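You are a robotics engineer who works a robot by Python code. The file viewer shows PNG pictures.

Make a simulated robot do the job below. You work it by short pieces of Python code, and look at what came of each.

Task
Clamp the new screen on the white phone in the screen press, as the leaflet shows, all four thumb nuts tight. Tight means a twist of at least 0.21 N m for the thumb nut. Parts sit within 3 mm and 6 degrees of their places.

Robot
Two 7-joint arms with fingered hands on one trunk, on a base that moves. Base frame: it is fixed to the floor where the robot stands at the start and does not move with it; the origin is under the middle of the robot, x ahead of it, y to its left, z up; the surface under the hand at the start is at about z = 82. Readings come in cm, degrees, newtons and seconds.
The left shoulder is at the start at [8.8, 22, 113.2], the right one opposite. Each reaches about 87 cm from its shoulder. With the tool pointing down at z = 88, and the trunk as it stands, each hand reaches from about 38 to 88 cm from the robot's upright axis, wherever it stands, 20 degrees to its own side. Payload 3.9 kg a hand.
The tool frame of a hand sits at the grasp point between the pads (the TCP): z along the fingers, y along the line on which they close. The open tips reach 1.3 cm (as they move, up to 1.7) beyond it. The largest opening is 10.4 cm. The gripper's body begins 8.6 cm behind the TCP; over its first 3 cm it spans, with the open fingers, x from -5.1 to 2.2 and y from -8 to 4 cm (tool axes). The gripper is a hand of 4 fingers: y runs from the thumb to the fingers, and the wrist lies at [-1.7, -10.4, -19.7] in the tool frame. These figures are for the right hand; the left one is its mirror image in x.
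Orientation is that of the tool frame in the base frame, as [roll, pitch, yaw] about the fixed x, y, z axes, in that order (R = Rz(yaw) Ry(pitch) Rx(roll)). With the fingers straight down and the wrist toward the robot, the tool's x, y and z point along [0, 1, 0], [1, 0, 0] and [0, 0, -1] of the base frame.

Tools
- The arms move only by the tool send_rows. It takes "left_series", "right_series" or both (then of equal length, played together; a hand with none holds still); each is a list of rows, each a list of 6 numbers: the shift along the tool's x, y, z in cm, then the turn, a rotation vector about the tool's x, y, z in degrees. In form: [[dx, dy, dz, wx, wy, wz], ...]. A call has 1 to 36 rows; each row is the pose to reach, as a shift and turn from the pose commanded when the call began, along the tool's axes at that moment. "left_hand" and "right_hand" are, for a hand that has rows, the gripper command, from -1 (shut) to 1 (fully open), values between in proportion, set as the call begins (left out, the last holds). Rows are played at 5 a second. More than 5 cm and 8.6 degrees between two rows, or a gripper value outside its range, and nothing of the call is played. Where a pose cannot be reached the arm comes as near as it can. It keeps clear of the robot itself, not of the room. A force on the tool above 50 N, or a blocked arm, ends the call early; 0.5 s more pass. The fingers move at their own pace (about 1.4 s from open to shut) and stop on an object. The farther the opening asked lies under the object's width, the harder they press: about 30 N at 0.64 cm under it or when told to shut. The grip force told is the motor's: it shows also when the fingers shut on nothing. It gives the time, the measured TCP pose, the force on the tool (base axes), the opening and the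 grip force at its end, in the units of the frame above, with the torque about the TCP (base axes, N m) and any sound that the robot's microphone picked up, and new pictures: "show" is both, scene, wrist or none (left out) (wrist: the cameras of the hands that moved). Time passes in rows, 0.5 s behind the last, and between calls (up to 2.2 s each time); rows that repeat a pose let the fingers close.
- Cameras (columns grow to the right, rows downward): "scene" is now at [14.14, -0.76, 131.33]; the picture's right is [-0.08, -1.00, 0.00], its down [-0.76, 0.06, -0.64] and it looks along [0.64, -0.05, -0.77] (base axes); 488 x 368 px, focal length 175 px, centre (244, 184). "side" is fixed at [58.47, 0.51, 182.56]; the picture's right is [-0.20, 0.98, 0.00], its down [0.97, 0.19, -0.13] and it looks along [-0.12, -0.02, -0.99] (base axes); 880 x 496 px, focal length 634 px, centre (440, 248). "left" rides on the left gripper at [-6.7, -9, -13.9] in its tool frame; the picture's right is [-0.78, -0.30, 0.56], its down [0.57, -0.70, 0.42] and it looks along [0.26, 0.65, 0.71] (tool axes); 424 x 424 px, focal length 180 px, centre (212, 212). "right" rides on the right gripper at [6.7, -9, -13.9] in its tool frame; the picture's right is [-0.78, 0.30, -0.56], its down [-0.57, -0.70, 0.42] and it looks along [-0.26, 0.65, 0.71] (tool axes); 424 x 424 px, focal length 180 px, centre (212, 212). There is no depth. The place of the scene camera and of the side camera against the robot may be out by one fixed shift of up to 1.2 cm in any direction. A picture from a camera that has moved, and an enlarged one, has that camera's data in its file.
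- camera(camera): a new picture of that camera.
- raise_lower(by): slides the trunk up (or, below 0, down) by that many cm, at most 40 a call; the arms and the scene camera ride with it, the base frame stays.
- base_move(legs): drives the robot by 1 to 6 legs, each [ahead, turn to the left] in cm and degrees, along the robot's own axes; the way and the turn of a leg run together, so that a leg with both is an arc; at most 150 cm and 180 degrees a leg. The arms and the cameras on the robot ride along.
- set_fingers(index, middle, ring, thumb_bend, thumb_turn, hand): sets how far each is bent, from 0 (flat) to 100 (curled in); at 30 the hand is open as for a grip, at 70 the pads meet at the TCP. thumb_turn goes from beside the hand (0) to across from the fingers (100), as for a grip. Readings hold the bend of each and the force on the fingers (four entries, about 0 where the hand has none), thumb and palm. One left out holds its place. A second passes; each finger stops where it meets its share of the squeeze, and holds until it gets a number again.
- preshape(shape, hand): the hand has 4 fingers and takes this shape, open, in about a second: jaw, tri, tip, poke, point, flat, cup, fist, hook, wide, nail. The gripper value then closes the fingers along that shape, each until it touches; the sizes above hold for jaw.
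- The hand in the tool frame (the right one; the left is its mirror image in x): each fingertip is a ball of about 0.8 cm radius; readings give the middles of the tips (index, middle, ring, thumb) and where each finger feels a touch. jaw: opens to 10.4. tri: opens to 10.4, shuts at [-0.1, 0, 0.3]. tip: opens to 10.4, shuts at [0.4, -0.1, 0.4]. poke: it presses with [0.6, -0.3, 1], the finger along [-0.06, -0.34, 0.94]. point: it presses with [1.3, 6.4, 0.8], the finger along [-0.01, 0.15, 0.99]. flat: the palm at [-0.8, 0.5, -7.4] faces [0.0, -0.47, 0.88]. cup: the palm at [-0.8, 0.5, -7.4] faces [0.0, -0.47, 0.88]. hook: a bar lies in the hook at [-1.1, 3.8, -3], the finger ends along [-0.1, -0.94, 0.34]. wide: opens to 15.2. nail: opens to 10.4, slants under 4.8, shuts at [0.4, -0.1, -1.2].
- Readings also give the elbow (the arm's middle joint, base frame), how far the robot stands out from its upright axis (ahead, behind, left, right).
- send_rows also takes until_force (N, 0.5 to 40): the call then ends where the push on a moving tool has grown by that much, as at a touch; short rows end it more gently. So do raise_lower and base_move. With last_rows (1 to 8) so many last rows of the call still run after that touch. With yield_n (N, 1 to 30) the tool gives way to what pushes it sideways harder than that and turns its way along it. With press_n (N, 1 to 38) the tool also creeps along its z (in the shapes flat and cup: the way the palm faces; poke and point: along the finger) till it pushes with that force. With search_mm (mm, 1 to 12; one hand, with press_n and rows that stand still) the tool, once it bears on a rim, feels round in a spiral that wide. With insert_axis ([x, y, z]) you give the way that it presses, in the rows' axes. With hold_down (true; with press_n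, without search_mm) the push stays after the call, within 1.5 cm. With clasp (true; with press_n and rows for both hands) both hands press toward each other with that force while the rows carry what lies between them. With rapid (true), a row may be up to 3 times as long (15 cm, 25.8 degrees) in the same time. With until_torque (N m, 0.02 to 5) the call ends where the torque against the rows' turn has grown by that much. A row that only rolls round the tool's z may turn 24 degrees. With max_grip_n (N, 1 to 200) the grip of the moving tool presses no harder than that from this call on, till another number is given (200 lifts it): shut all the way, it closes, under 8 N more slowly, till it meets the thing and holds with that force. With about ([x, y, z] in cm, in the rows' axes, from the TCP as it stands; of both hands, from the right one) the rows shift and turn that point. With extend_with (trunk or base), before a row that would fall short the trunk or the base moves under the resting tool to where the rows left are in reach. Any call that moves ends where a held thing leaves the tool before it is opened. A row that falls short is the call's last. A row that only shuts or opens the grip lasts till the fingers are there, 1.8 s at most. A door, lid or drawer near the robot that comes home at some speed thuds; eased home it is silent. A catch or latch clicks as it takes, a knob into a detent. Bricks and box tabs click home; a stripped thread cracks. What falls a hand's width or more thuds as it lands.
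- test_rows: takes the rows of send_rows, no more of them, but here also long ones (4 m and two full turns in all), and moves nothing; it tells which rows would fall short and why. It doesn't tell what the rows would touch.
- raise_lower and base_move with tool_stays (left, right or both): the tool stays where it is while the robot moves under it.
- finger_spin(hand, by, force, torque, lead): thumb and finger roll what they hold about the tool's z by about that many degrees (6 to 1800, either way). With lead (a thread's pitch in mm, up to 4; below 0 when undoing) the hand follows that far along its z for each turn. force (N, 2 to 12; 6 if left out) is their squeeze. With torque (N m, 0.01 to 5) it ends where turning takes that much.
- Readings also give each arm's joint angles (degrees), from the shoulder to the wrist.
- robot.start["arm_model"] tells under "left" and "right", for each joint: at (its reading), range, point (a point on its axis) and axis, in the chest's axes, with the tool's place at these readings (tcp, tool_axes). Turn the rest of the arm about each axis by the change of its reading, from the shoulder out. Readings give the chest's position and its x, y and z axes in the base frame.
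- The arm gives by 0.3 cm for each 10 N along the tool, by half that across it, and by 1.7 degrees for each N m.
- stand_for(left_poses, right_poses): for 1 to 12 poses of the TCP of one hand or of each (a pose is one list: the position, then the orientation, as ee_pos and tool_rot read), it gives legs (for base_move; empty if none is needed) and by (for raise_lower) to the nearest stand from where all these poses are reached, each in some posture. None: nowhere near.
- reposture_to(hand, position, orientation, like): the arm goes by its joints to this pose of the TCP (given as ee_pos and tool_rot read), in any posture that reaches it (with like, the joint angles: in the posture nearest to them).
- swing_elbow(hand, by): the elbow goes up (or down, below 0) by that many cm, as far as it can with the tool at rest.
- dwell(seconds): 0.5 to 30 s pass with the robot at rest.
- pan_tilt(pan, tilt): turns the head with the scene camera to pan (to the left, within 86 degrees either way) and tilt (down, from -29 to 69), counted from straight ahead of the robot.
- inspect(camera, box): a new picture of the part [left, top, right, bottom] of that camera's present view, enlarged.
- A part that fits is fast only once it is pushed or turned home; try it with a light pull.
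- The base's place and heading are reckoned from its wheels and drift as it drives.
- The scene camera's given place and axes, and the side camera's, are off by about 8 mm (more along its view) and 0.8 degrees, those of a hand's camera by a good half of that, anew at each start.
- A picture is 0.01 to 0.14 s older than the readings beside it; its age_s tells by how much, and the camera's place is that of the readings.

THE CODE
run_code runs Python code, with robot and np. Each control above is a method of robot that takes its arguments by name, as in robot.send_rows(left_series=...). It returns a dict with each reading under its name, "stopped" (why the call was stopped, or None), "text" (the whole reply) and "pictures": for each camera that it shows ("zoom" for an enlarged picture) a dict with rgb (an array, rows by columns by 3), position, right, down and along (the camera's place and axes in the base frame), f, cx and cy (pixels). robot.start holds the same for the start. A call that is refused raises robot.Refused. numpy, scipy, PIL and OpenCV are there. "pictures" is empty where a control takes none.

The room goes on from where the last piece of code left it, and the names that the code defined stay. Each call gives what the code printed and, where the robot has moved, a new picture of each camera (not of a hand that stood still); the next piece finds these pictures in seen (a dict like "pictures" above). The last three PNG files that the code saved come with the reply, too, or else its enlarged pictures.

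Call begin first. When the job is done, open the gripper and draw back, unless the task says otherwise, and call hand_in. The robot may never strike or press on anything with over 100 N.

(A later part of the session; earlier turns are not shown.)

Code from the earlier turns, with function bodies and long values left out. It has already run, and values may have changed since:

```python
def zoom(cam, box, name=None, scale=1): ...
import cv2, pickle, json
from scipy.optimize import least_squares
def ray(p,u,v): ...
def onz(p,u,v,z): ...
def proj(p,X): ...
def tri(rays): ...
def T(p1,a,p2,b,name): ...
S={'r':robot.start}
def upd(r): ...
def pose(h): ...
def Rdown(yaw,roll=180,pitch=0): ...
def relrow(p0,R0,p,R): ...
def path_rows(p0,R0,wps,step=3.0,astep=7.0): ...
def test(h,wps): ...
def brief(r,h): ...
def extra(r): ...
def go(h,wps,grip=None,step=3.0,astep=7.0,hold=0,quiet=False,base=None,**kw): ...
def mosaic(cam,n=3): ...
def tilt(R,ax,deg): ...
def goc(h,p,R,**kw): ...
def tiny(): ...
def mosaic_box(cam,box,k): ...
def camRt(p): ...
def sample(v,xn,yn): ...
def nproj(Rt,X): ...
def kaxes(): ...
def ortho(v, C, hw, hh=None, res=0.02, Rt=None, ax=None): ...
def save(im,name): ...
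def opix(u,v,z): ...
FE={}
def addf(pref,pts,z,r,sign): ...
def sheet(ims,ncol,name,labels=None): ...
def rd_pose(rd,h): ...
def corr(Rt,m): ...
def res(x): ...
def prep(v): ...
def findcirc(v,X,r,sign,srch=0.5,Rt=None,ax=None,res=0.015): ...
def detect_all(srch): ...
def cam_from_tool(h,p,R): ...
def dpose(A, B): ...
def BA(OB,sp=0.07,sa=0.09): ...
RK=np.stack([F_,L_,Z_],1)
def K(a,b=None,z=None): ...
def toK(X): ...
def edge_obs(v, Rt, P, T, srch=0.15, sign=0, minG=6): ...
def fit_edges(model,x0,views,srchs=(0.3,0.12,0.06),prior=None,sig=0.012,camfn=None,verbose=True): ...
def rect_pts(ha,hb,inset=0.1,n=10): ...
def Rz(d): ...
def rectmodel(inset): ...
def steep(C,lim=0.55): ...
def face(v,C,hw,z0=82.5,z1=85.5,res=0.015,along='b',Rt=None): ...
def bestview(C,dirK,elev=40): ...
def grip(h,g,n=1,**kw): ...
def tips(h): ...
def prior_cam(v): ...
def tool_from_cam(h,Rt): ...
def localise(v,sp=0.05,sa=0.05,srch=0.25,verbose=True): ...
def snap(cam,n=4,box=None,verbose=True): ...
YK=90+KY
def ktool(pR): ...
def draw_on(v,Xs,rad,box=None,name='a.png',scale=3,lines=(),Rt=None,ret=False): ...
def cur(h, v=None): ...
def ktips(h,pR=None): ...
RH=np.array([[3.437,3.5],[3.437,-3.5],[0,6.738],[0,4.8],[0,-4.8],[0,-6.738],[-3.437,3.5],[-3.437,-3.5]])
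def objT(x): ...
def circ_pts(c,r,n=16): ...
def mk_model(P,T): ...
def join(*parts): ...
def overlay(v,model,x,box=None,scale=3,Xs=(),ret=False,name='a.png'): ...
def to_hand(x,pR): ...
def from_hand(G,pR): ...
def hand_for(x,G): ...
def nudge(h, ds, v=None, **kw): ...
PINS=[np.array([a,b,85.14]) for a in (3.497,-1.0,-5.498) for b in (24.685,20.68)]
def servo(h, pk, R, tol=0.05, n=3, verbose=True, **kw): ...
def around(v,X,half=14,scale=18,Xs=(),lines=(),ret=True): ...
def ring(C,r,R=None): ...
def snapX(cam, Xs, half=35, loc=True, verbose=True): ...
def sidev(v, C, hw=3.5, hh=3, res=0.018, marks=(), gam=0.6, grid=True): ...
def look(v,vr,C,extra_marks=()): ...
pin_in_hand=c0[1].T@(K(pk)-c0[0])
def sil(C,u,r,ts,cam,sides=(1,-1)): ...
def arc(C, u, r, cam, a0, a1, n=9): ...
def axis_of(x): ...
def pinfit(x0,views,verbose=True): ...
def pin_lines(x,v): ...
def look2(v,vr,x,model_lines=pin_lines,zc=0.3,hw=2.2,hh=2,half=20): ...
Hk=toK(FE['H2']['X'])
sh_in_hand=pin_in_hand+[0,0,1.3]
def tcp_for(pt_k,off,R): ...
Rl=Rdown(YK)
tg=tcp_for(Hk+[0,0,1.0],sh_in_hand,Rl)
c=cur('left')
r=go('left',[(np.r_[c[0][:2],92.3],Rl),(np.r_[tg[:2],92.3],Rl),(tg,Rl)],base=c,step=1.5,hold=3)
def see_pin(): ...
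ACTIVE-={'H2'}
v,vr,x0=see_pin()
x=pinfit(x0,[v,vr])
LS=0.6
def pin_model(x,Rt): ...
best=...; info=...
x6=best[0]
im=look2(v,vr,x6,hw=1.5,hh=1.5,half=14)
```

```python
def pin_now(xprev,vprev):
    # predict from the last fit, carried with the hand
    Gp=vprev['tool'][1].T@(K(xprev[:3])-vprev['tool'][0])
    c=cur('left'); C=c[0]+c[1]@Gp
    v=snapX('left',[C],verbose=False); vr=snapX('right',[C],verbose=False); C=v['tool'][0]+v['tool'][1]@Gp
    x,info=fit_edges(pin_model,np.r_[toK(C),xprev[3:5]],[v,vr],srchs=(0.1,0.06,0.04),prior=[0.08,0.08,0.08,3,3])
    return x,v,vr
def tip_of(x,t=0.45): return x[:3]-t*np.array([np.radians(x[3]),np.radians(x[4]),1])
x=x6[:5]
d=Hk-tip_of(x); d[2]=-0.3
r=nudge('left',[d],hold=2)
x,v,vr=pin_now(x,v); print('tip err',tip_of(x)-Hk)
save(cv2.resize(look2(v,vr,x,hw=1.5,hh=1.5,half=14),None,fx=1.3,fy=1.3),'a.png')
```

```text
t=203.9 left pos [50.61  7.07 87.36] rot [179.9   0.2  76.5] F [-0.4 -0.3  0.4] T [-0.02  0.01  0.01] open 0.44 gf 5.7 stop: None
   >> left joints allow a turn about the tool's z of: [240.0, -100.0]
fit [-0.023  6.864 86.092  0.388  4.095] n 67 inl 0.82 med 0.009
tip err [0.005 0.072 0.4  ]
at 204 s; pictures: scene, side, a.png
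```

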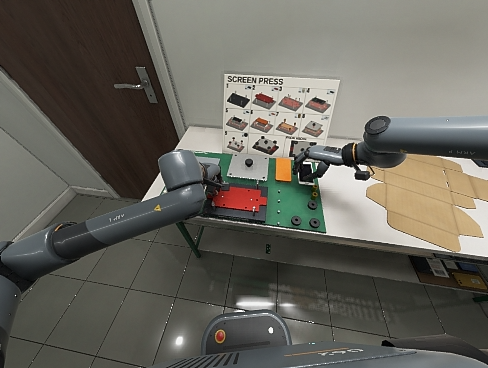

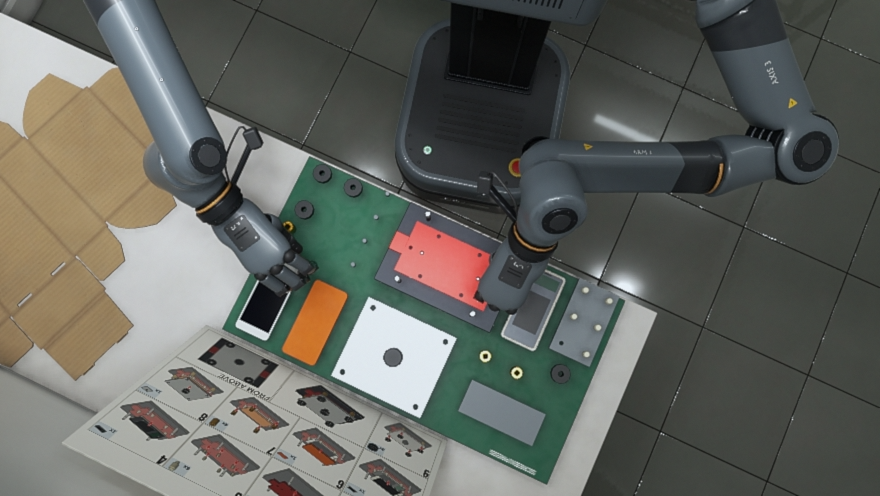

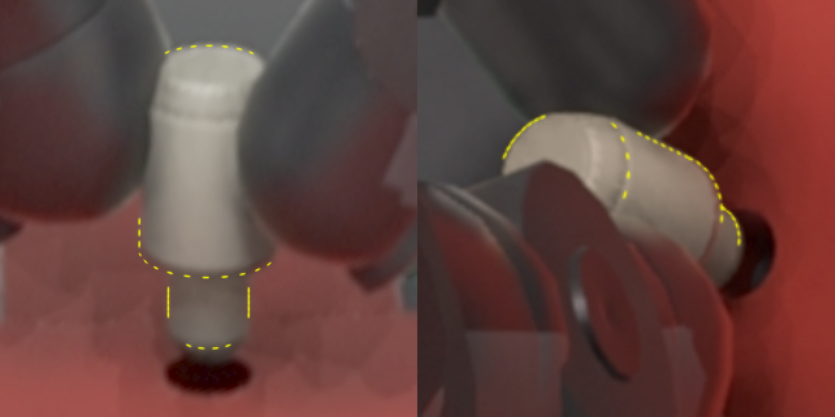

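```python
r=nudge('left',[[0,-0.05,-0.12]],hold=1,quiet=True)
x,v,vr=pin_now(x,v); e=tip_of(x)-Hk; print('tip err',e)
if np.hypot(e[0],e[1])<0.075:
    r=nudge('left',[[-e[0]*0.5,-e[1]*0.5,-0.1],[-e[0]*0.5,-e[1]*0.5-0.02,-0.42]],step=0.1,hold=1,until_force=3)
    x,v,vr=pin_now(x,v); e=tip_of(x)-Hk; print('tip err',e)
save(cv2.resize(look2(v,vr,x,hw=1.5,hh=1.5,half=14),None,fx=1.3,fy=1.3),'a.png')
```

```text
fit [-0.014  6.758 85.966  1.388  3.098] n 63 inl 0.83 med 0.012
tip err [ 0.006 -0.026  0.274]
t=206.3 left pos [50.62  6.85 86.93] rot [179.9   0.2  76.5] F [0.1 0.8 1.9] T [ 0.03 -0.01  0.  ] open 0.44 gf 6.1 stop: stopped in row 7 (left hand): the force on the tool changed by as much as was asked; the commanded pose now lies on the row's line, as far along as the tool got
   >> left joints allow a turn about the tool's z of: [240.0, -100.0] | stopped in row 7 (left hand): the force on the tool changed by as much as was asked; the commanded pose now lies on the row's line, as far along as the tool got
fit [-0.035  6.745 85.753  0.295  2.107] n 66 inl 0.74 med 0.013
tip err [-0.005 -0.031  0.061]
at 206 s; pictures: scene, left, side, a.png
```

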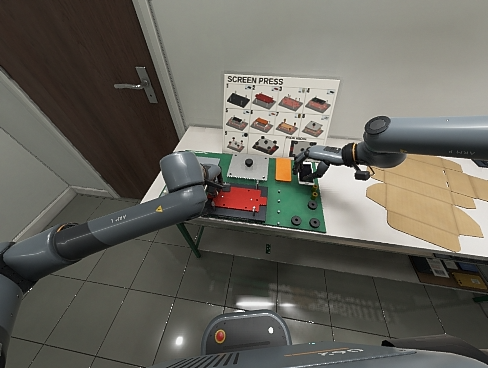

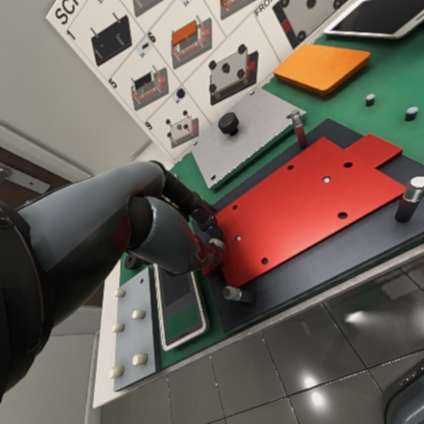

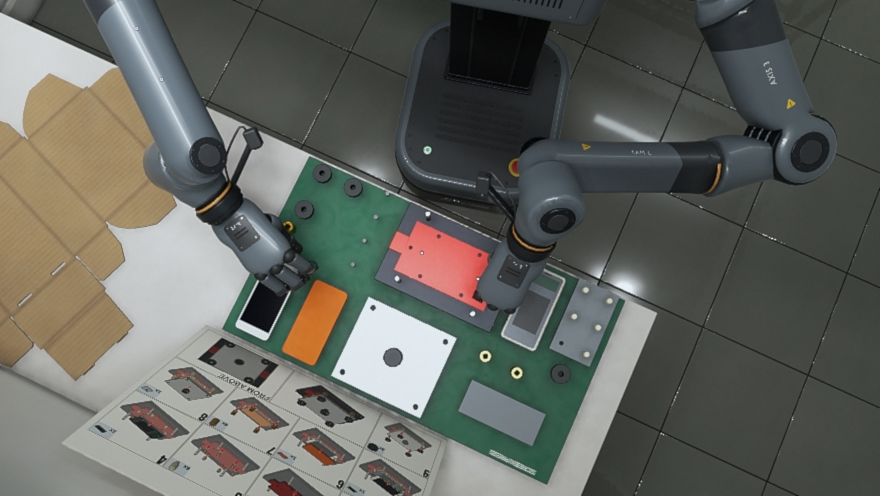

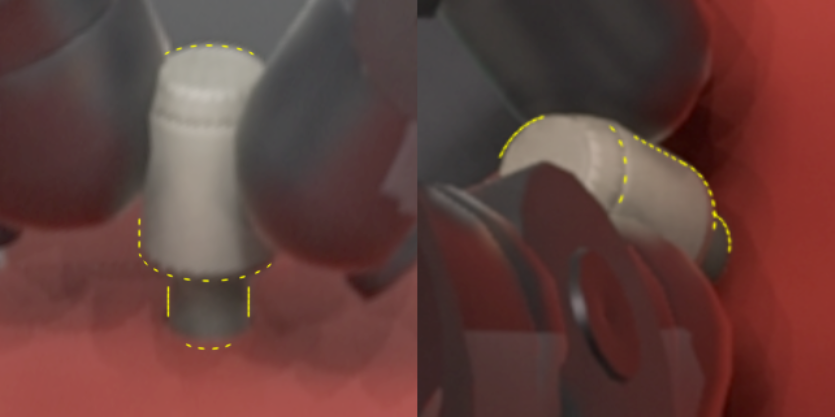

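```python
r=nudge('left',[[0,0.02,-0.1],[0,0.02,-0.6]],step=0.08,hold=1,until_force=4); print(r['left_finger forces'])
x,v,vr=pin_now(x,v); e=tip_of(x)-Hk; print('shoulder above plate',x[2]-Hk[2],e)
save(cv2.resize(look2(v,vr,x,hw=1.5,hh=1.5,half=14),None,fx=1.3,fy=1.3),'a.png')
```

```text
t=208.2 left pos [50.65  6.86 86.89] rot [180.    0.2  76.5] F [-0.8  0.3  1.4] T [0.   0.02 0.02] open 0.4 gf 5.5 stop: stopped in row 7 (left hand): the force on the tool changed by as much as was asked; the commanded pose now lies on the row's line, as far along as the tool got
   >> left joints allow a turn about the tool's z of: [240.0, -100.0] | stopped in row 7 (left hand): the force on the tool changed by as much as was asked; the commanded pose now lies on the row's line, as far along as the tool got
[6.5, 0.1, 0.0, 0.0, 7.3, 0.0]
fit [-0.013  6.748 85.694 -1.042 -0.003] n 64 inl 0.75 med 0.010
shoulder above plate 0.45247555329144973 [ 0.027 -0.012  0.002]
at 208 s; pictures: scene, side, a.png
```

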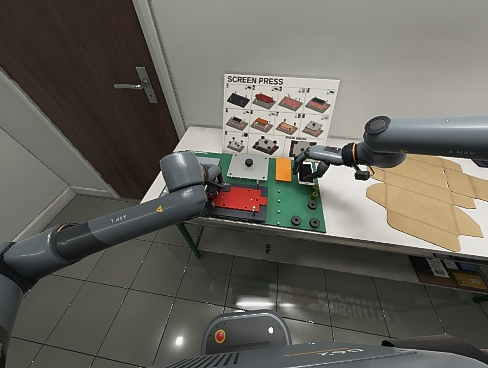

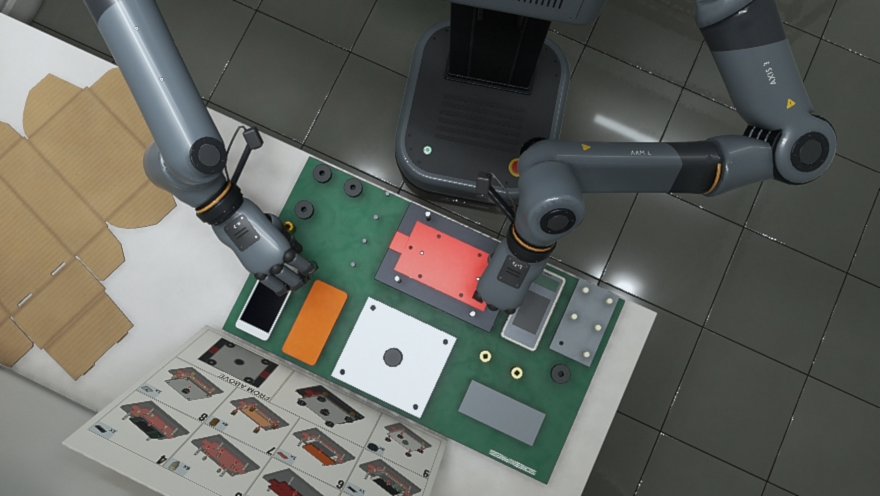

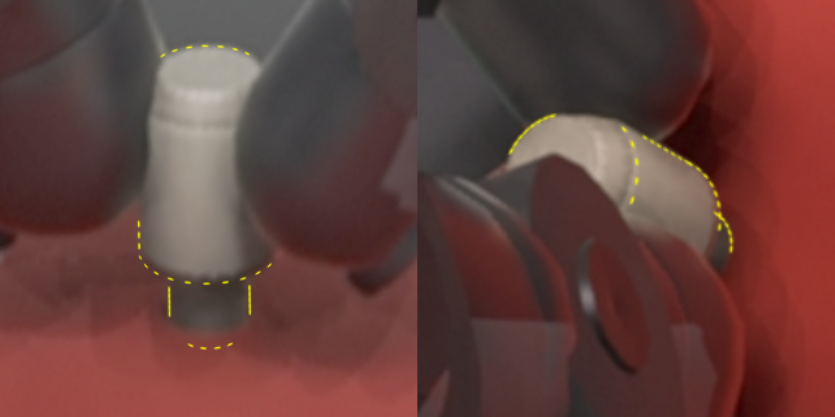

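```python
r=upd(robot.send_rows(left_series=[[0]*6]*8,left_hand=-1,max_grip_n=9,press_n=7)); brief(r,'left'); extra(r); print(r['left_finger forces'],r.get('left_mean force'))
x,v,vr=pin_now(x,v); e=tip_of(x)-Hk; print('shoulder above plate',x[2]-Hk[2],e, ktool(v['tool']))
save(cv2.resize(look2(v,vr,x,hw=1.5,hh=1.5,half=14),None,fx=1.3,fy=1.3),'a.png')
```

```text
t=209.9 left pos [50.52  6.99 86.83] rot [179.7   0.1  76.4] F [-1.2  0.2  6.5] T [ 0.01 -0.01  0.  ] open 0.26 gf 8.8 stop: None
   >> left joints allow a turn about the tool's z of: [240.0, -100.0]
[10.2, 0.0, 0.0, 0.0, 11.0, 0.1] [-0.79, 0.44, 5.39]
fit [ 0.076  6.856 85.351  0.508 -4.456] n 36 inl 0.75 med 0.015
shoulder above plate 0.10867257738256342 [ 0.104  0.132 -0.341] (array([ 0.011,  7.005, 86.74 ]), array([-0.266, -0.31 ,  0.06 ]))
at 210 s; pictures: scene, side, a.png
```

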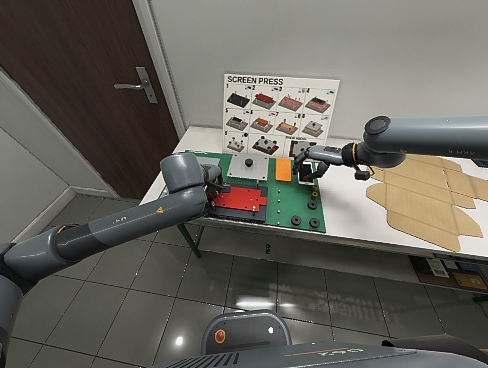

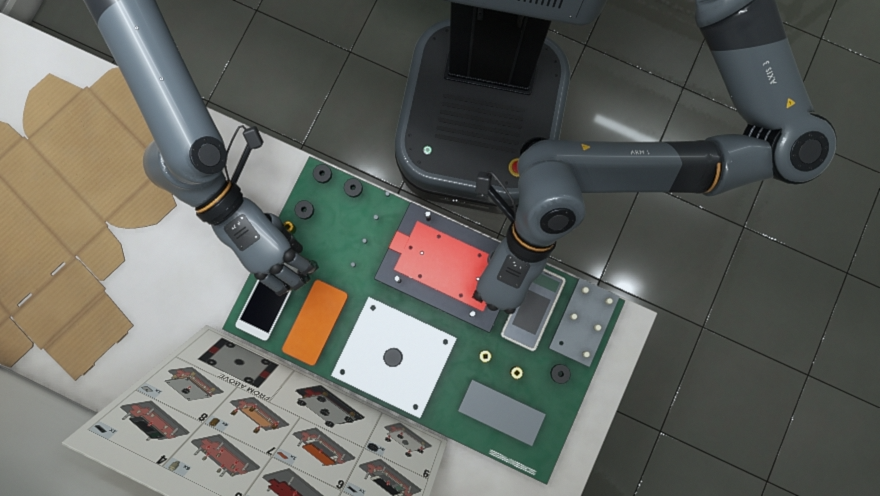

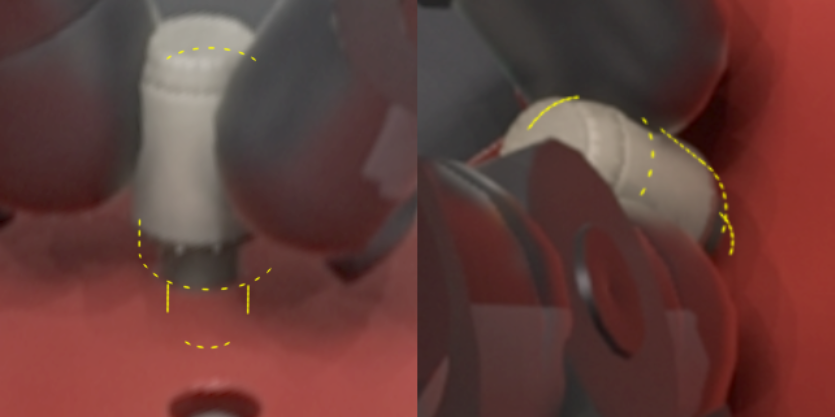

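```python
for la,lb in [(0,0),(4,4),(0,6)]:
    x,info=fit_edges(pin_model,[-0.02,6.77,85.69,la,lb],[v,vr],srchs=(0.12,0.07,0.04),prior=[0.1,0.1,0.1,5,5])
a=cv2.resize(look2(v,vr,x,hw=1.5,hh=1.5,half=14),None,fx=1.3,fy=1.3)
vs=snapX('side',[K(3.5,20.68,83.85),K(0,-4,85.24)])
o=findcirc(vs,K(3.5,20.68,83.85),0.32,-1,0.1); print('holder hole',o['r'],o['score'],toK(o['X']))
o2=findcirc(vs,FE['H1']['X'],0.32,-1,0.1); print('plate hole',o2['r'],o2['score'],toK(o2['X']))
o3=findcirc(vs,FE['H5']['X'],0.32,-1,0.1); print('plate hole',o3['r'],o3['score'],toK(o3['X']))
save(a,'a.png')
ims=[ortho(vs,X,0.7,res=0.005)[0] for X in (K(3.5,20.68,83.85),FE['H1']['X'],FE['H5']['X'],FE['H4']['X'])]
sheet([255*(i/255)**0.5 for i in ims],4,'b.png')
```

```text
fit [ 0.024  6.814 85.583 -0.704  1.451] n 61 inl 0.66 med 0.016
fit [ 0.02   6.79  85.589 -0.901  2.758] n 63 inl 0.68 med 0.017
fit [ 0.028  6.787 85.591 -1.506  2.758] n 63 inl 0.75 med 0.015
holder hole 0.35386460821277466 0.9982011 [ 3.501 20.689 83.85 ]
plate hole 0.33117468571360337 0.99198204 [ 3.427 -3.493 85.242]
plate hole 0.3297162955419571 0.98922855 [-0.02  -6.72  85.242]
at 210 s; pictures: a.png, b.png
```

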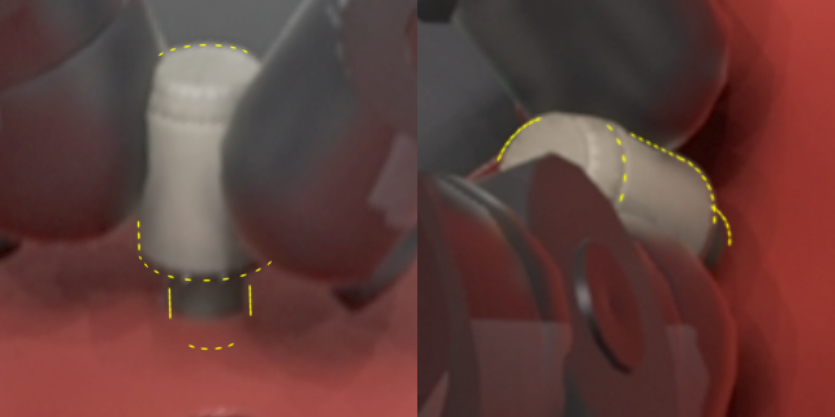

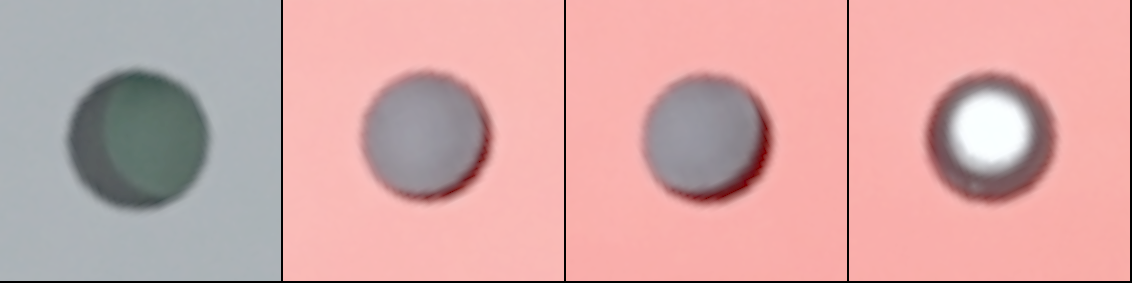

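```python
r=grip('left',-0.65,4); brief(r,'left')
r=nudge('left',[[0,0,1.5],[0,0,7]],step=1.0,hold=1,quiet=True)
r=upd(robot.preshape(shape='poke',hand='left')); r=upd(robot.dwell(seconds=0.6)); print(tips('left'),r['left_bend'])
c=cur('left'); vr=snapX('right',[K(Hk)+[0,0,1],c[0]])
TP=[c[0]+c[1]@t for t in tips('left')]
a=sidev(vr,K(Hk)+[0,0,1],hw=1.5,hh=1.5,res=0.0075,marks=[ring(K(Hk),0.5),ring(K(Hk)+[0,0,1.3],0.4)])
b=sidev(vr,c[0]+[0,0,2],hw=5,hh=4,res=0.02,marks=TP+[c[0]])
save(np.concatenate([a,b],1),'a.png')
```

```text
t=212.5 left pos [50.55  6.98 86.87] rot [179.7   0.1  76.4] F [0.  0.3 0.2] T [-0.02 -0.02  0.02] open 1.99 gf 0.0 stop: None
[[-0.65 -0.98 -0.07]
 [ 1.06 -0.4  -4.48]
 [ 3.   -0.76 -5.4 ]
 [-1.72 -0.22 -3.33]] [74.0, 93.0, 95.0, 100.0, 85.0]
  loc right: n=17 med=0.009 max=0.069 shift [-0.011 -0.004 -0.082  0.009 -0.042 -0.015]
at 217 s; pictures: scene, left, side, a.png
```

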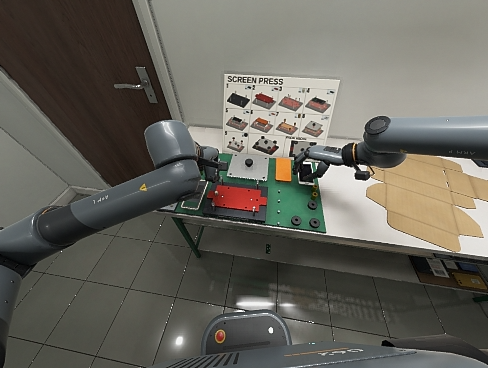

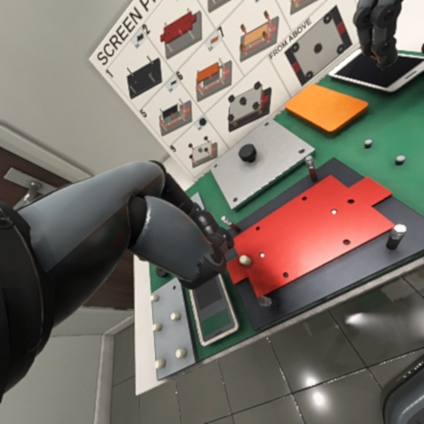

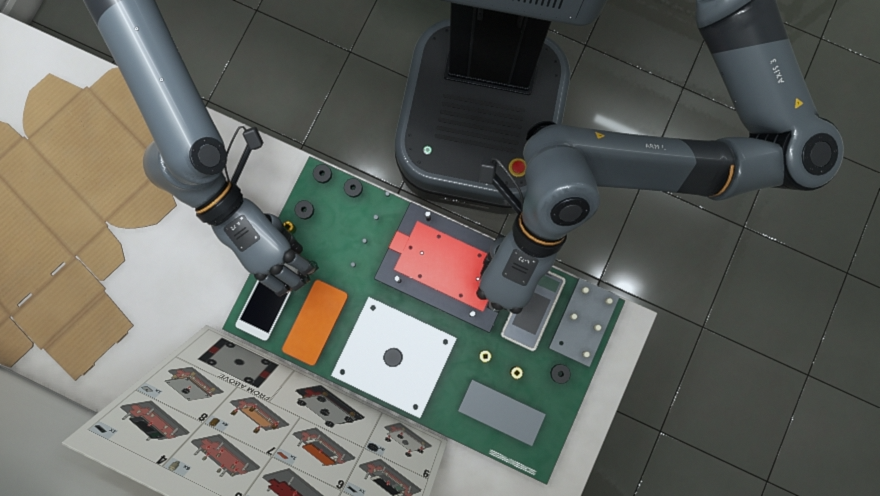

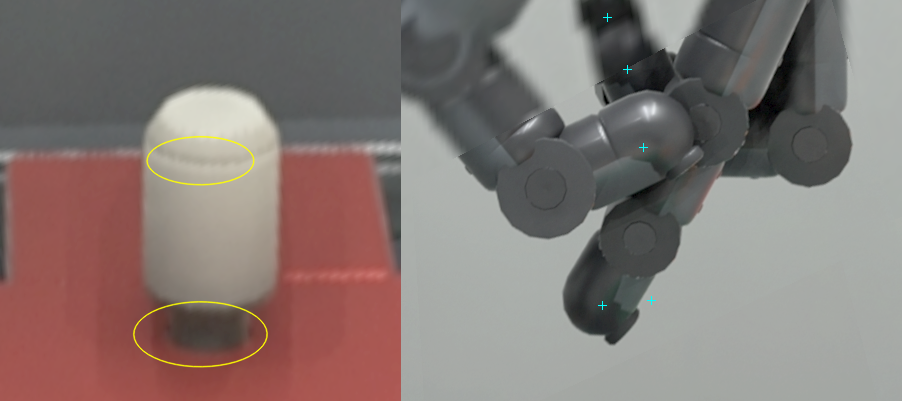

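```python
def update_holes(verbose=True):
    vs=snapX('side',[K(0,-4,85.24),K(0,4,85.24)])
    P=[];Q=[]
    for i in range(8):
        if f'H{i}' not in ACTIVE: continue
        o=findcirc(vs,FE[f'H{i}']['X'],0.33,-1,0.12)
        if o['score']>0.8 and o['inl']>0.7: P.append(RH[i]); Q.append(toK(o['X'])[:2])
    if len(P)<2: print('holes: too few seen'); return
    P=np.array(P);Q=np.array(Q)
    s=least_squares(lambda y:np.r_[((P@Rz(y[2])[:2,:2].T+y[:2]-Q)/0.005).ravel(),y[2]/0.3],[0,0,0])
    for i,c in enumerate(RH): FE[f'H{i}']['X']=K(*(Rz(s.x[2])[:2,:2]@c+s.x[:2]),85.242)
    if verbose: print('plate pose',s.x,'n',len(P),'rms',np.std(s.fun[:-1])*0.005)
    return s.x
update_holes(); Hk=toK(FE['H2']['X'])
upd(robot.preshape(shape='tip',hand='left'))
r=grip('left',-1,6,max_grip_n=15); print(tips('left')[[0,3]],r['left_opening'])
mid=tips('left')[[0,3]].mean(0); print(mid)
tg=tcp_for(Hk+[0,0,1.65+0.75+0.4],mid,Rl)
r=go('left',[(tg,Rl)],base=cur('left'),step=1.5,hold=2,quiet=True)
c=servo('left',toK(tg),None,tol=0.08)
vr=snapX('right',[K(Hk)+[0,0,1]])
a=sidev(vr,K(Hk)+[0,0,1.5],hw=2,hh=2,res=0.01,marks=[ring(K(Hk),0.5),ring(K(Hk)+[0,0,1.3],0.4)])
r=nudge('left',[[0,0,-1.5]],step=0.08,until_force=18); print(r['left_finger forces'])
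vr=snapX('right',[K(Hk)+[0,0,1]])
b=sidev(vr,K(Hk)+[0,0,1.5],hw=2,hh=2,res=0.01,marks=[ring(K(Hk),0.5),ring(K(Hk)+[0,0,1.3],0.4)])
save(np.concatenate([a,b],1),'a.png')
```

```text
plate pose [ 0.007  0.013 -0.231] n 5 rms 0.0018964983063466828
[[-0.7   0.03  0.27]
 [ 0.39 -0.42  0.03]] 0.0
[-0.155 -0.195  0.15 ]
  servo 0 (array([ 0.215,  6.867, 88.25 ]), array([ 0.194, -0.079,  0.059]))
  loc right: n=15 med=0.004 max=0.029 shift [-0.031 -0.006 -0.081  0.01  -0.012 -0.02 ]
t=227.8 left pos [50.81  6.67 87.26] rot [179.8   0.   76.4] F [0.3 0.2 9.2] T [0.05 0.02 0.01] open 0.0 gf 15.6 stop: None
   >> left joints allow a turn about the tool's z of: [240.0, -100.0] | heard: snap
[0.1, 0.1, 0.1, 0.0, 0.0, 0.1]
  loc right: n=16 med=0.007 max=0.036 shift [ 0.027  0.039 -0.03   0.018 -0.002  0.031]
at 228 s; pictures: scene, left, side, a.png
```

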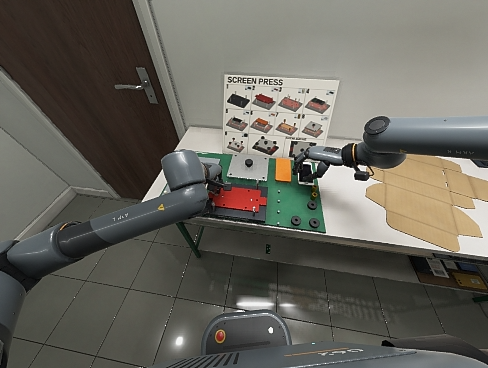

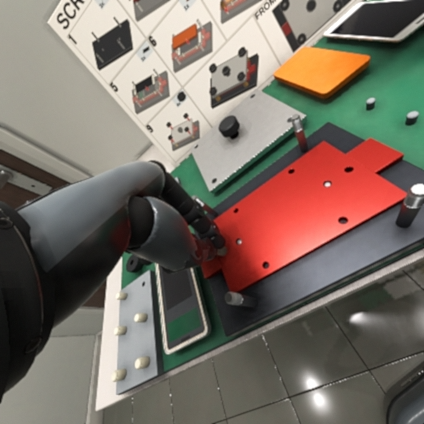

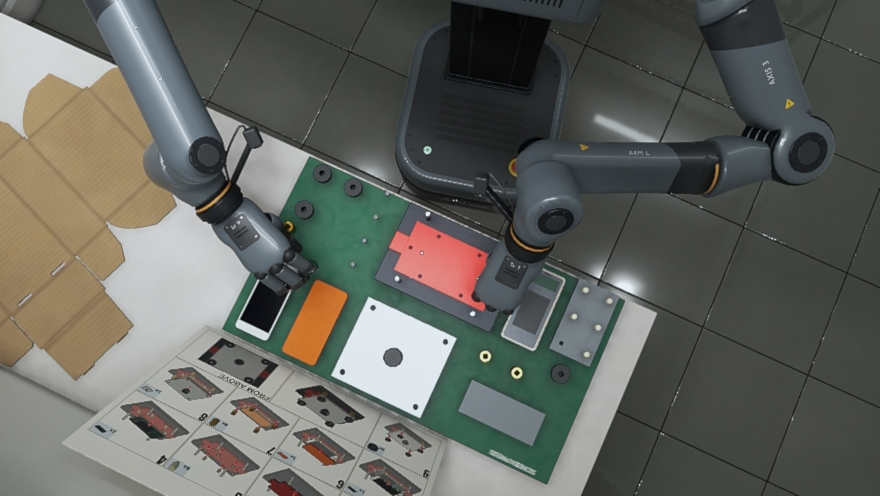

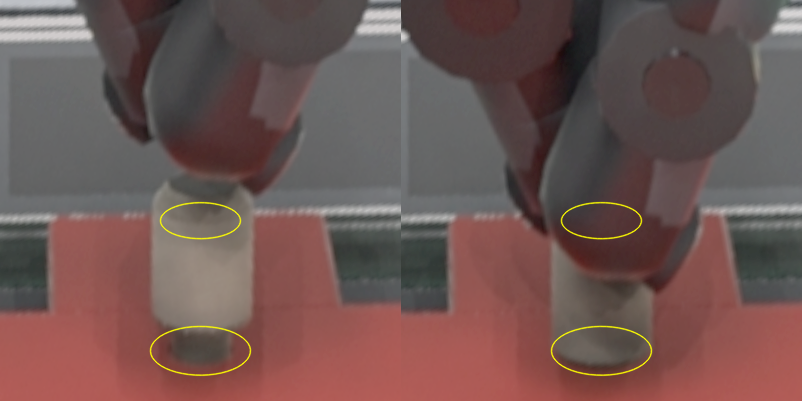

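```python
r=nudge('left',[[0,0,1],[0,0,5.5]],step=1.0,hold=1,quiet=True)
r=grip('left',-0.62,4)
def check_pin(i,show=True):
    Hk=toK(FE[f'H{i}']['X']); X=K(Hk)+[0,0,1.3]
    v=snapX('left',[X],verbose=False); vr=snapX('right',[X],verbose=False)
    o1=findcirc(v,X,0.397,1,0.3)
    def m(x,Rt):
        C=K(x[:3]); u=axis_of(x); cam=Rt[1]
        return join(sil(C,u,0.5,np.linspace(0.15,0.9,8),cam),arc(C+1.3*u,u,0.4,cam,140,220,8),arc(C,u,0.5,cam,-60,60,8))
    x,info=fit_edges(m,np.r_[Hk,0,0],[v,vr],srchs=(0.15,0.07,0.04),prior=[0.1,0.1,0.3,5,5],verbose=False)
    print('pin',i,'offset from seat',x[:3]-Hk,'lean',x[3:],'inl %.2f'%info['inl'])
    return sidev(vr,K(Hk)+[0,0,0.8],hw=1.3,hh=1.3,res=0.01,marks=[ring(K(Hk),0.5),ring(K(Hk)+[0,0,1.3],0.4)])
save(check_pin(2),'a.png')
```

```text
pin 2 offset from seat [-0.046  0.051 -0.006] lean [-1.685  0.103] inl 0.89
at 231 s; pictures: scene, left, side, a.png
```

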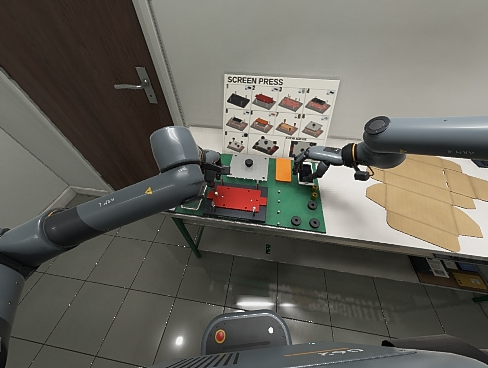

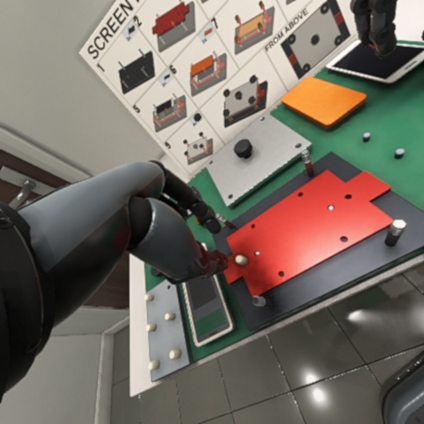

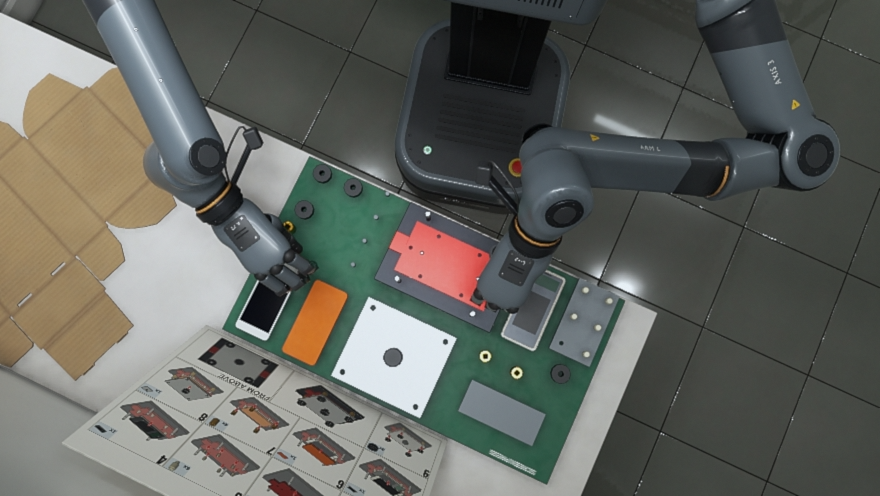

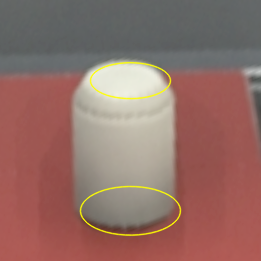

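```python
def pick_pin(j):
    global sh_in_hand
    pk=PINS[j]; ACTIVE.discard(f'pin{j}')
    tg=np.array([pk[0]+0.04,pk[1]+0.37,85.14]); c=cur('left')
    zt=max(92.0,c[0][2])
    r=go('left',[(np.r_[c[0][:2],zt],Rl),(K(tg[0],tg[1],92),Rl),(K(tg+[0,0,1.7]),Rl)],base=c,grip=-0.62,step=2.5,hold=3,quiet=True); assert not r['stopped']
    assert 1.6<r['left_opening']<2.5, r['left_opening']
    v=snapX('left',[K(pk)],verbose=False)
    d=tg-toK(v['tool'][0])
    r=nudge('left',[[d[0],d[1],-0.3],[d[0],d[1],d[2]+0.15]],step=0.25,until_force=2.5,hold=1,quiet=True)
    for k in range(3):
        v=snapX('left',[K(pk)],verbose=False); d=tg-toK(v['tool'][0])
        if np.abs(d[:2]).max()<0.07 and d[2]>-0.07: break
        r=nudge('left',[d*[0.7,0.7,0.9]],step=0.1,until_force=2.5,hold=1,quiet=True)
    print('before pinch',toK(v['tool'][0])-tg)
    r=grip('left',-1,5,max_grip_n=6); print('pinch',r['left_opening'],r['left_finger forces'],tips('left')[[0,3]].tolist(),r.get('left_mean force'))
    v=snapX('left',[K(pk)],verbose=False); c0=v['tool']
    sh_in_hand=c0[1].T@(K(pk[0],pk[1],83.85)-c0[0]); print('in hand',sh_in_hand)
    assert r['left_finger forces'][0]>3 and r['left_finger forces'][4]>3
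    r=nudge('left',[[0,0,1.2],[0,0,2.5]],step=0.3,hold=1,quiet=True); print('lifted',r['left_opening'],r['left_finger forces'],r['stopped'])
    assert r['left_finger forces'][0]>3
def hover_pin(i):
    global Hk
    update_holes(); Hk=toK(FE[f'H{i}']['X']); ACTIVE.discard(f'H{i}')
    tg=tcp_for(Hk+[0,0,1.1],sh_in_hand,Rl); c=cur('left')
    r=go('left',[(np.r_[c[0][:2],92.3],Rl),(np.r_[tg[:2],92.3],Rl),(tg,Rl)],base=c,step=1.5,hold=3,quiet=True); assert not r['stopped']
    v,vr,x0=see_pin(); best=None
    for la,lb in [(0,0),(1.5,4),(-1.5,-4)]:
        xx,info=fit_edges(pin_model,np.r_[x0[:3],la,lb],[v,vr],srchs=(0.14,0.07,0.04),prior=[0.12,0.12,0.12,5,5])
        if best is None or info['inl']*info['n']>best[1]: best=(xx,info['inl']*info['n'])
    print('pred',x0,'tip err',tip_of(best[0])-Hk)
    return best[0],v,vr
def pic(v,vr,x): return look2(v,vr,x,hw=1.5,hh=1.5,half=14)
pick_pin(0)
x,v,vr=hover_pin(0)
save(cv2.resize(pic(v,vr,x),None,fx=1.3,fy=1.3),'a.png')
```

```text
before pinch [-0.055 -0.013  0.042]
pinch 0.72 [4.9, 0.1, 0.0, 0.0, 4.6, 0.0] [[-0.73, 1.11, 0.43], [0.08, -0.96, 0.16]] [0.05, -0.28, 0.13]
in hand [-0.368  0.01   1.342]
lifted 0.92 [5.3, 0.0, 0.0, 0.0, 5.3, 0.0] None
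plate pose [-0.022  0.03   0.028] n 5 rms 0.0018882656057761604
fit [ 3.562  3.534 86.536  0.858  2.464] n 66 inl 0.74 med 0.013
fit [ 3.561  3.532 86.548  0.745  2.607] n 68 inl 0.74 med 0.011
fit [ 3.564  3.538 86.523  1.165  1.842] n 67 inl 0.76 med 0.011
pred [ 3.582  3.518 86.416  0.     0.   ] tip err [ 0.142 -0.008  0.831]
at 247 s; pictures: scene, left, side, a.png
```

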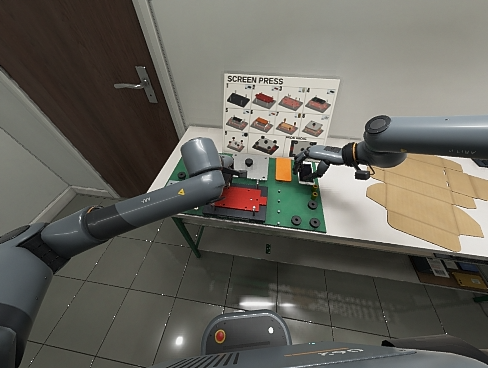

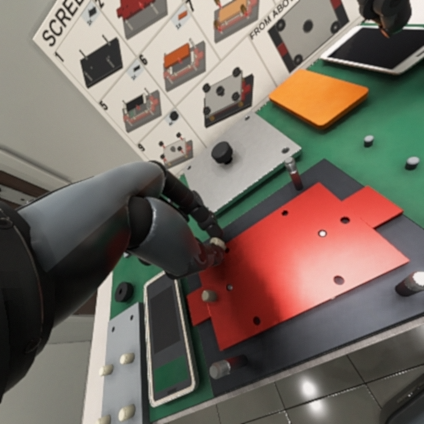

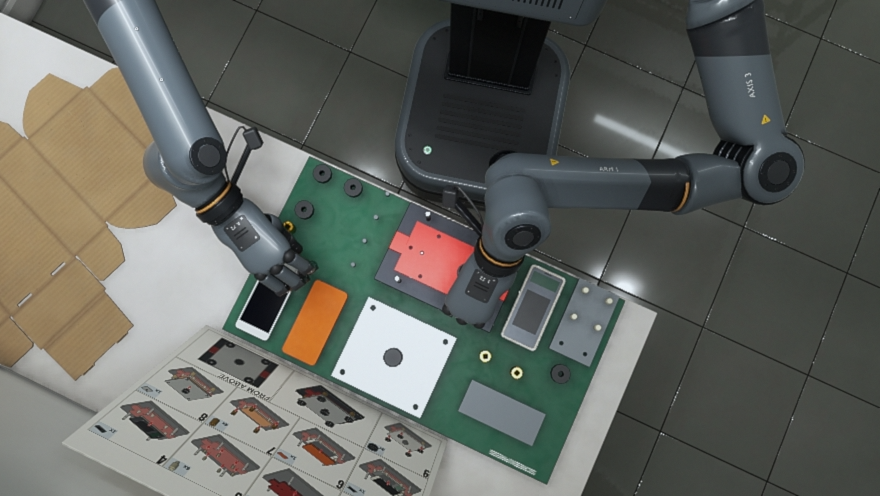

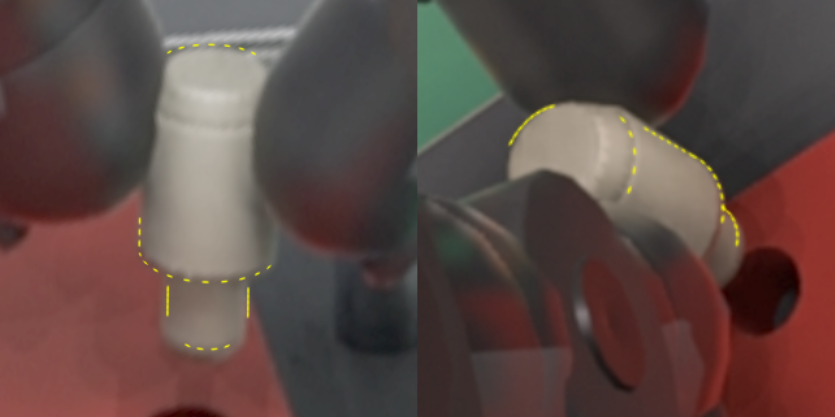

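```python
def start_pin(x,v,vr):
    for k in range(6):
        e=tip_of(x)-Hk; h=x[2]-Hk[2]
        if np.hypot(e[0],e[1])<0.05 and h<0.92: break
        dz=-max(0,min(0.4,h-0.85))
        r=nudge('left',[[-e[0]*0.75,-e[1]*0.75,dz]],hold=1,quiet=True)
        x,v,vr=pin_now(x,v); print('  tip err',tip_of(x)-Hk)
    e=tip_of(x)-Hk; assert np.hypot(e[0],e[1])<0.08
    r=nudge('left',[[-e[0]*0.4,-e[1]*0.4,-0.1],[-e[0]*0.4,-e[1]*0.4,-0.85]],step=0.1,hold=1,until_force=3.5,quiet=True); print(r['stopped'],r['left_ft_force'])
    x,v,vr=pin_now(x,v); e=tip_of(x)-Hk; h=x[2]-Hk[2]; print('  after touch: tip err',e,'shoulder',h)
    ims=[pic(v,vr,x)]
    if h<0.6 and np.hypot(e[0],e[1])<0.08:
        r=upd(robot.send_rows(left_series=[[0]*6]*7,left_hand=-1,max_grip_n=9,press_n=6.5)); extra(r); print(r.get('left_mean force'))
        xx=x.copy(); xx[2]-=0.08
        v=snapX('left',[K(Hk)+[0,0,0.5]],verbose=False); vr=snapX('right',[K(Hk)+[0,0,0.5]],verbose=False)
        x,info=fit_edges(pin_model,xx,[v,vr],srchs=(0.14,0.07,0.04),prior=[0.1,0.1,0.15,5,5]); print('  shoulder',x[2]-Hk[2])
        ims.append(pic(v,vr,x))
    return x,v,vr,ims
x,v,vr,ims=start_pin(x,v,vr); sheet(ims,2,'a.png')
```

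```text
fit [ 3.357  3.499 86.172  2.37   1.921] n 66 inl 0.77 med 0.010
  tip err [-0.075 -0.047  0.48 ]
fit [ 3.48   3.527 86.152  2.18   1.862] n 65 inl 0.80 med 0.009
  tip err [ 0.05 -0.02  0.46]
fit [ 3.503  3.524 86.04   1.902  1.792] n 67 inl 0.78 med 0.009
  tip err [ 0.075 -0.022  0.348]
fit [ 3.381  3.555 86.031  1.451  3.483] n 68 inl 0.76 med 0.011
  tip err [-0.043 -0.004  0.339]
stopped in row 8 (left hand): the force on the tool changed by as much as was asked; the commanded pose now lies on the row's line, as far along as the tool got [0.0, -0.9, 1.2]
fit [ 3.426  3.565 85.741  0.726  6.622] n 57 inl 0.61 med 0.015
  after touch: tip err [ 0.007 -0.019  0.049] shoulder 0.4991010571114174
   >> left joints allow a turn about the tool's z of: [230.0, -100.0]
[-0.34, -0.02, 4.91]
fit [ 3.444  3.575 85.701  4.266  6.075] n 47 inl 0.79 med 0.012
  shoulder 0.45859921556910876
at 253 s; pictures: scene, left, side, a.png
```

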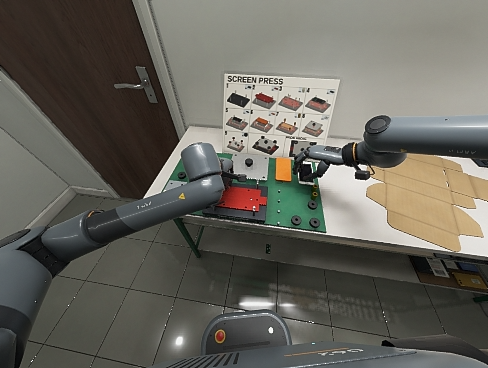

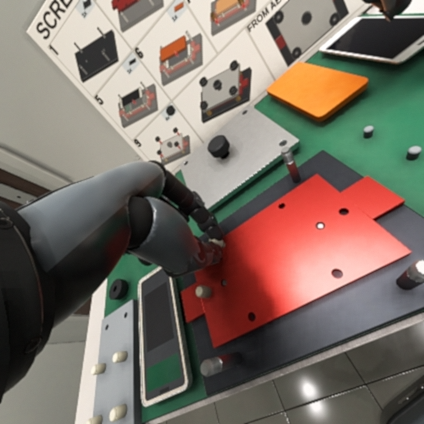

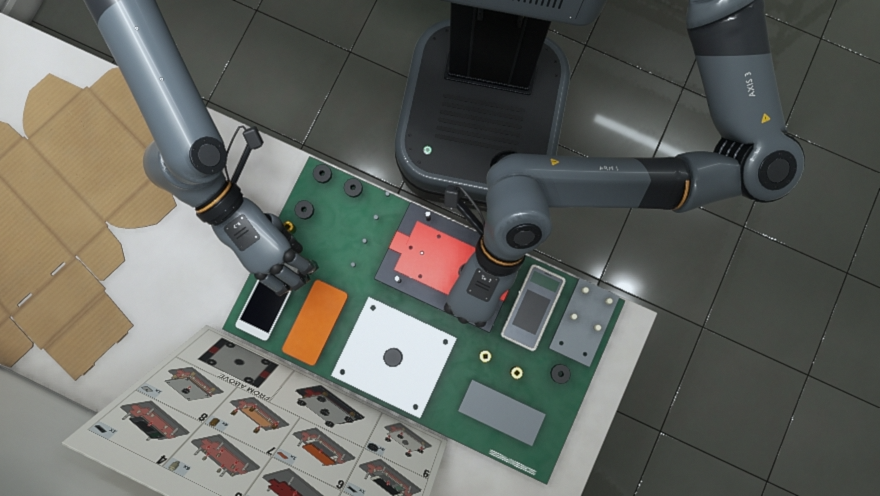

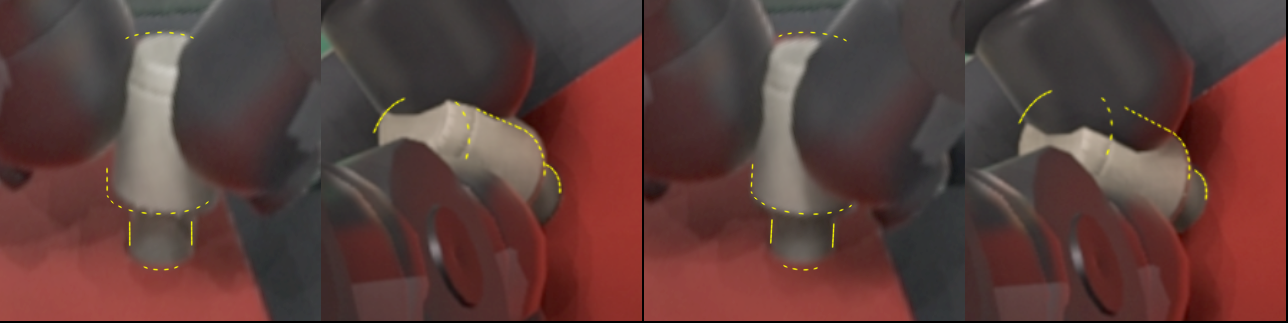

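```python
print(S['r']['left_finger forces'],S['r']['left_opening'],tips('left')[[0,3]],ktips('left',v['tool'])[[0,3]]-Hk)
C=K(Hk)+[0,0,1.0]
a=sidev(vr,C,hw=1.6,hh=1.6,res=0.006,marks=[ring(K(Hk),0.32)],gam=0.5)
b=around(v,C,half=14,scale=19,lines=[ring(K(Hk),0.32),np.array([K(Hk),K(Hk)+[0,0,1.8]])]); b=cv2.resize(b,(a.shape[0],a.shape[0]))
save(np.concatenate([a,b],1),'a.png')
```

```text
[7.4, 0.1, 0.0, 0.1, 8.4, 0.0] 0.69 [[-0.74  0.77  0.29]
 [ 0.17 -0.91  0.26]] [[ 0.678 -0.254  1.222]
 [-1.003  0.656  1.244]]
at 253 s; pictures: a.png
```

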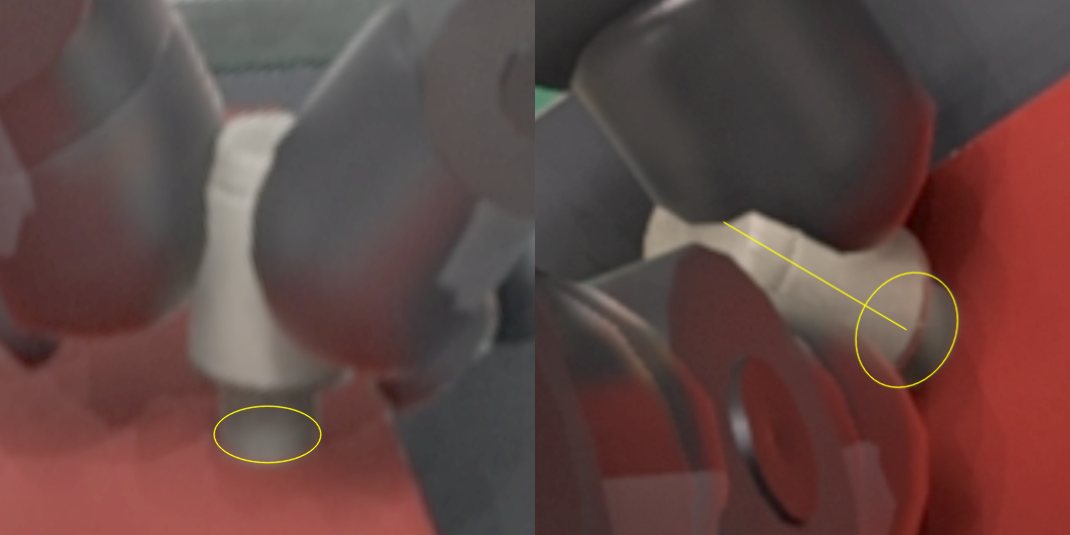

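```python
def closeup():
    C=K(Hk)+[0,0,1.0]
    v=snapX('left',[C],verbose=False); vr=snapX('right',[C],verbose=False)
    a=sidev(vr,C,hw=1.5,hh=1.5,res=0.009,marks=[ring(K(Hk),0.32),ring(K(Hk)+[0,0,0.35],0.5)[24:]],gam=0.5)
    b=around(v,C,half=14,scale=12,lines=[ring(K(Hk),0.32),ring(K(Hk)+[0,0,1.65],0.4)]); b=cv2.resize(b,(a.shape[0],a.shape[0]))
    print('  pinch mid vs hole',(ktips('left',v['tool'])[[0,3]]-Hk).mean(0))
    return np.concatenate([a,b],1),v,vr
r=nudge('left',[[0.08,-0.13,0]],hold=2); 
i1,v,vr=closeup()
r=upd(robot.send_rows(left_series=[[0]*6]*8,press_n=7.5)); brief(r,'left'); extra(r); print(r.get('left_mean force'))
i2,v,vr=closeup(); sheet([i1,i2],2,'a.png')
```

```text
t=253.9 left pos [53.08  3.19 86.74] rot [180.    0.4  76.4] F [-0.6  1.   5.9] T [-0.03  0.04 -0.01] open 0.7 gf 8.6 stop: None
   >> left joints allow a turn about the tool's z of: [230.0, -100.0]
  pinch mid vs hole [-0.113  0.1    1.2  ]
t=255.9 left pos [53.12  3.1  86.62] rot [179.9   0.3  76.3] F [-1.8  0.4  7.6] T [-0.01  0.   -0.02] open 0.74 gf 9.1 stop: None
   >> left joints allow a turn about the tool's z of: [230.0, -100.0]
[-1.24, 0.82, 7.09]
  pinch mid vs hole [-0.11   0.103  1.126]
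at 256 s; pictures: scene, side, a.png
```

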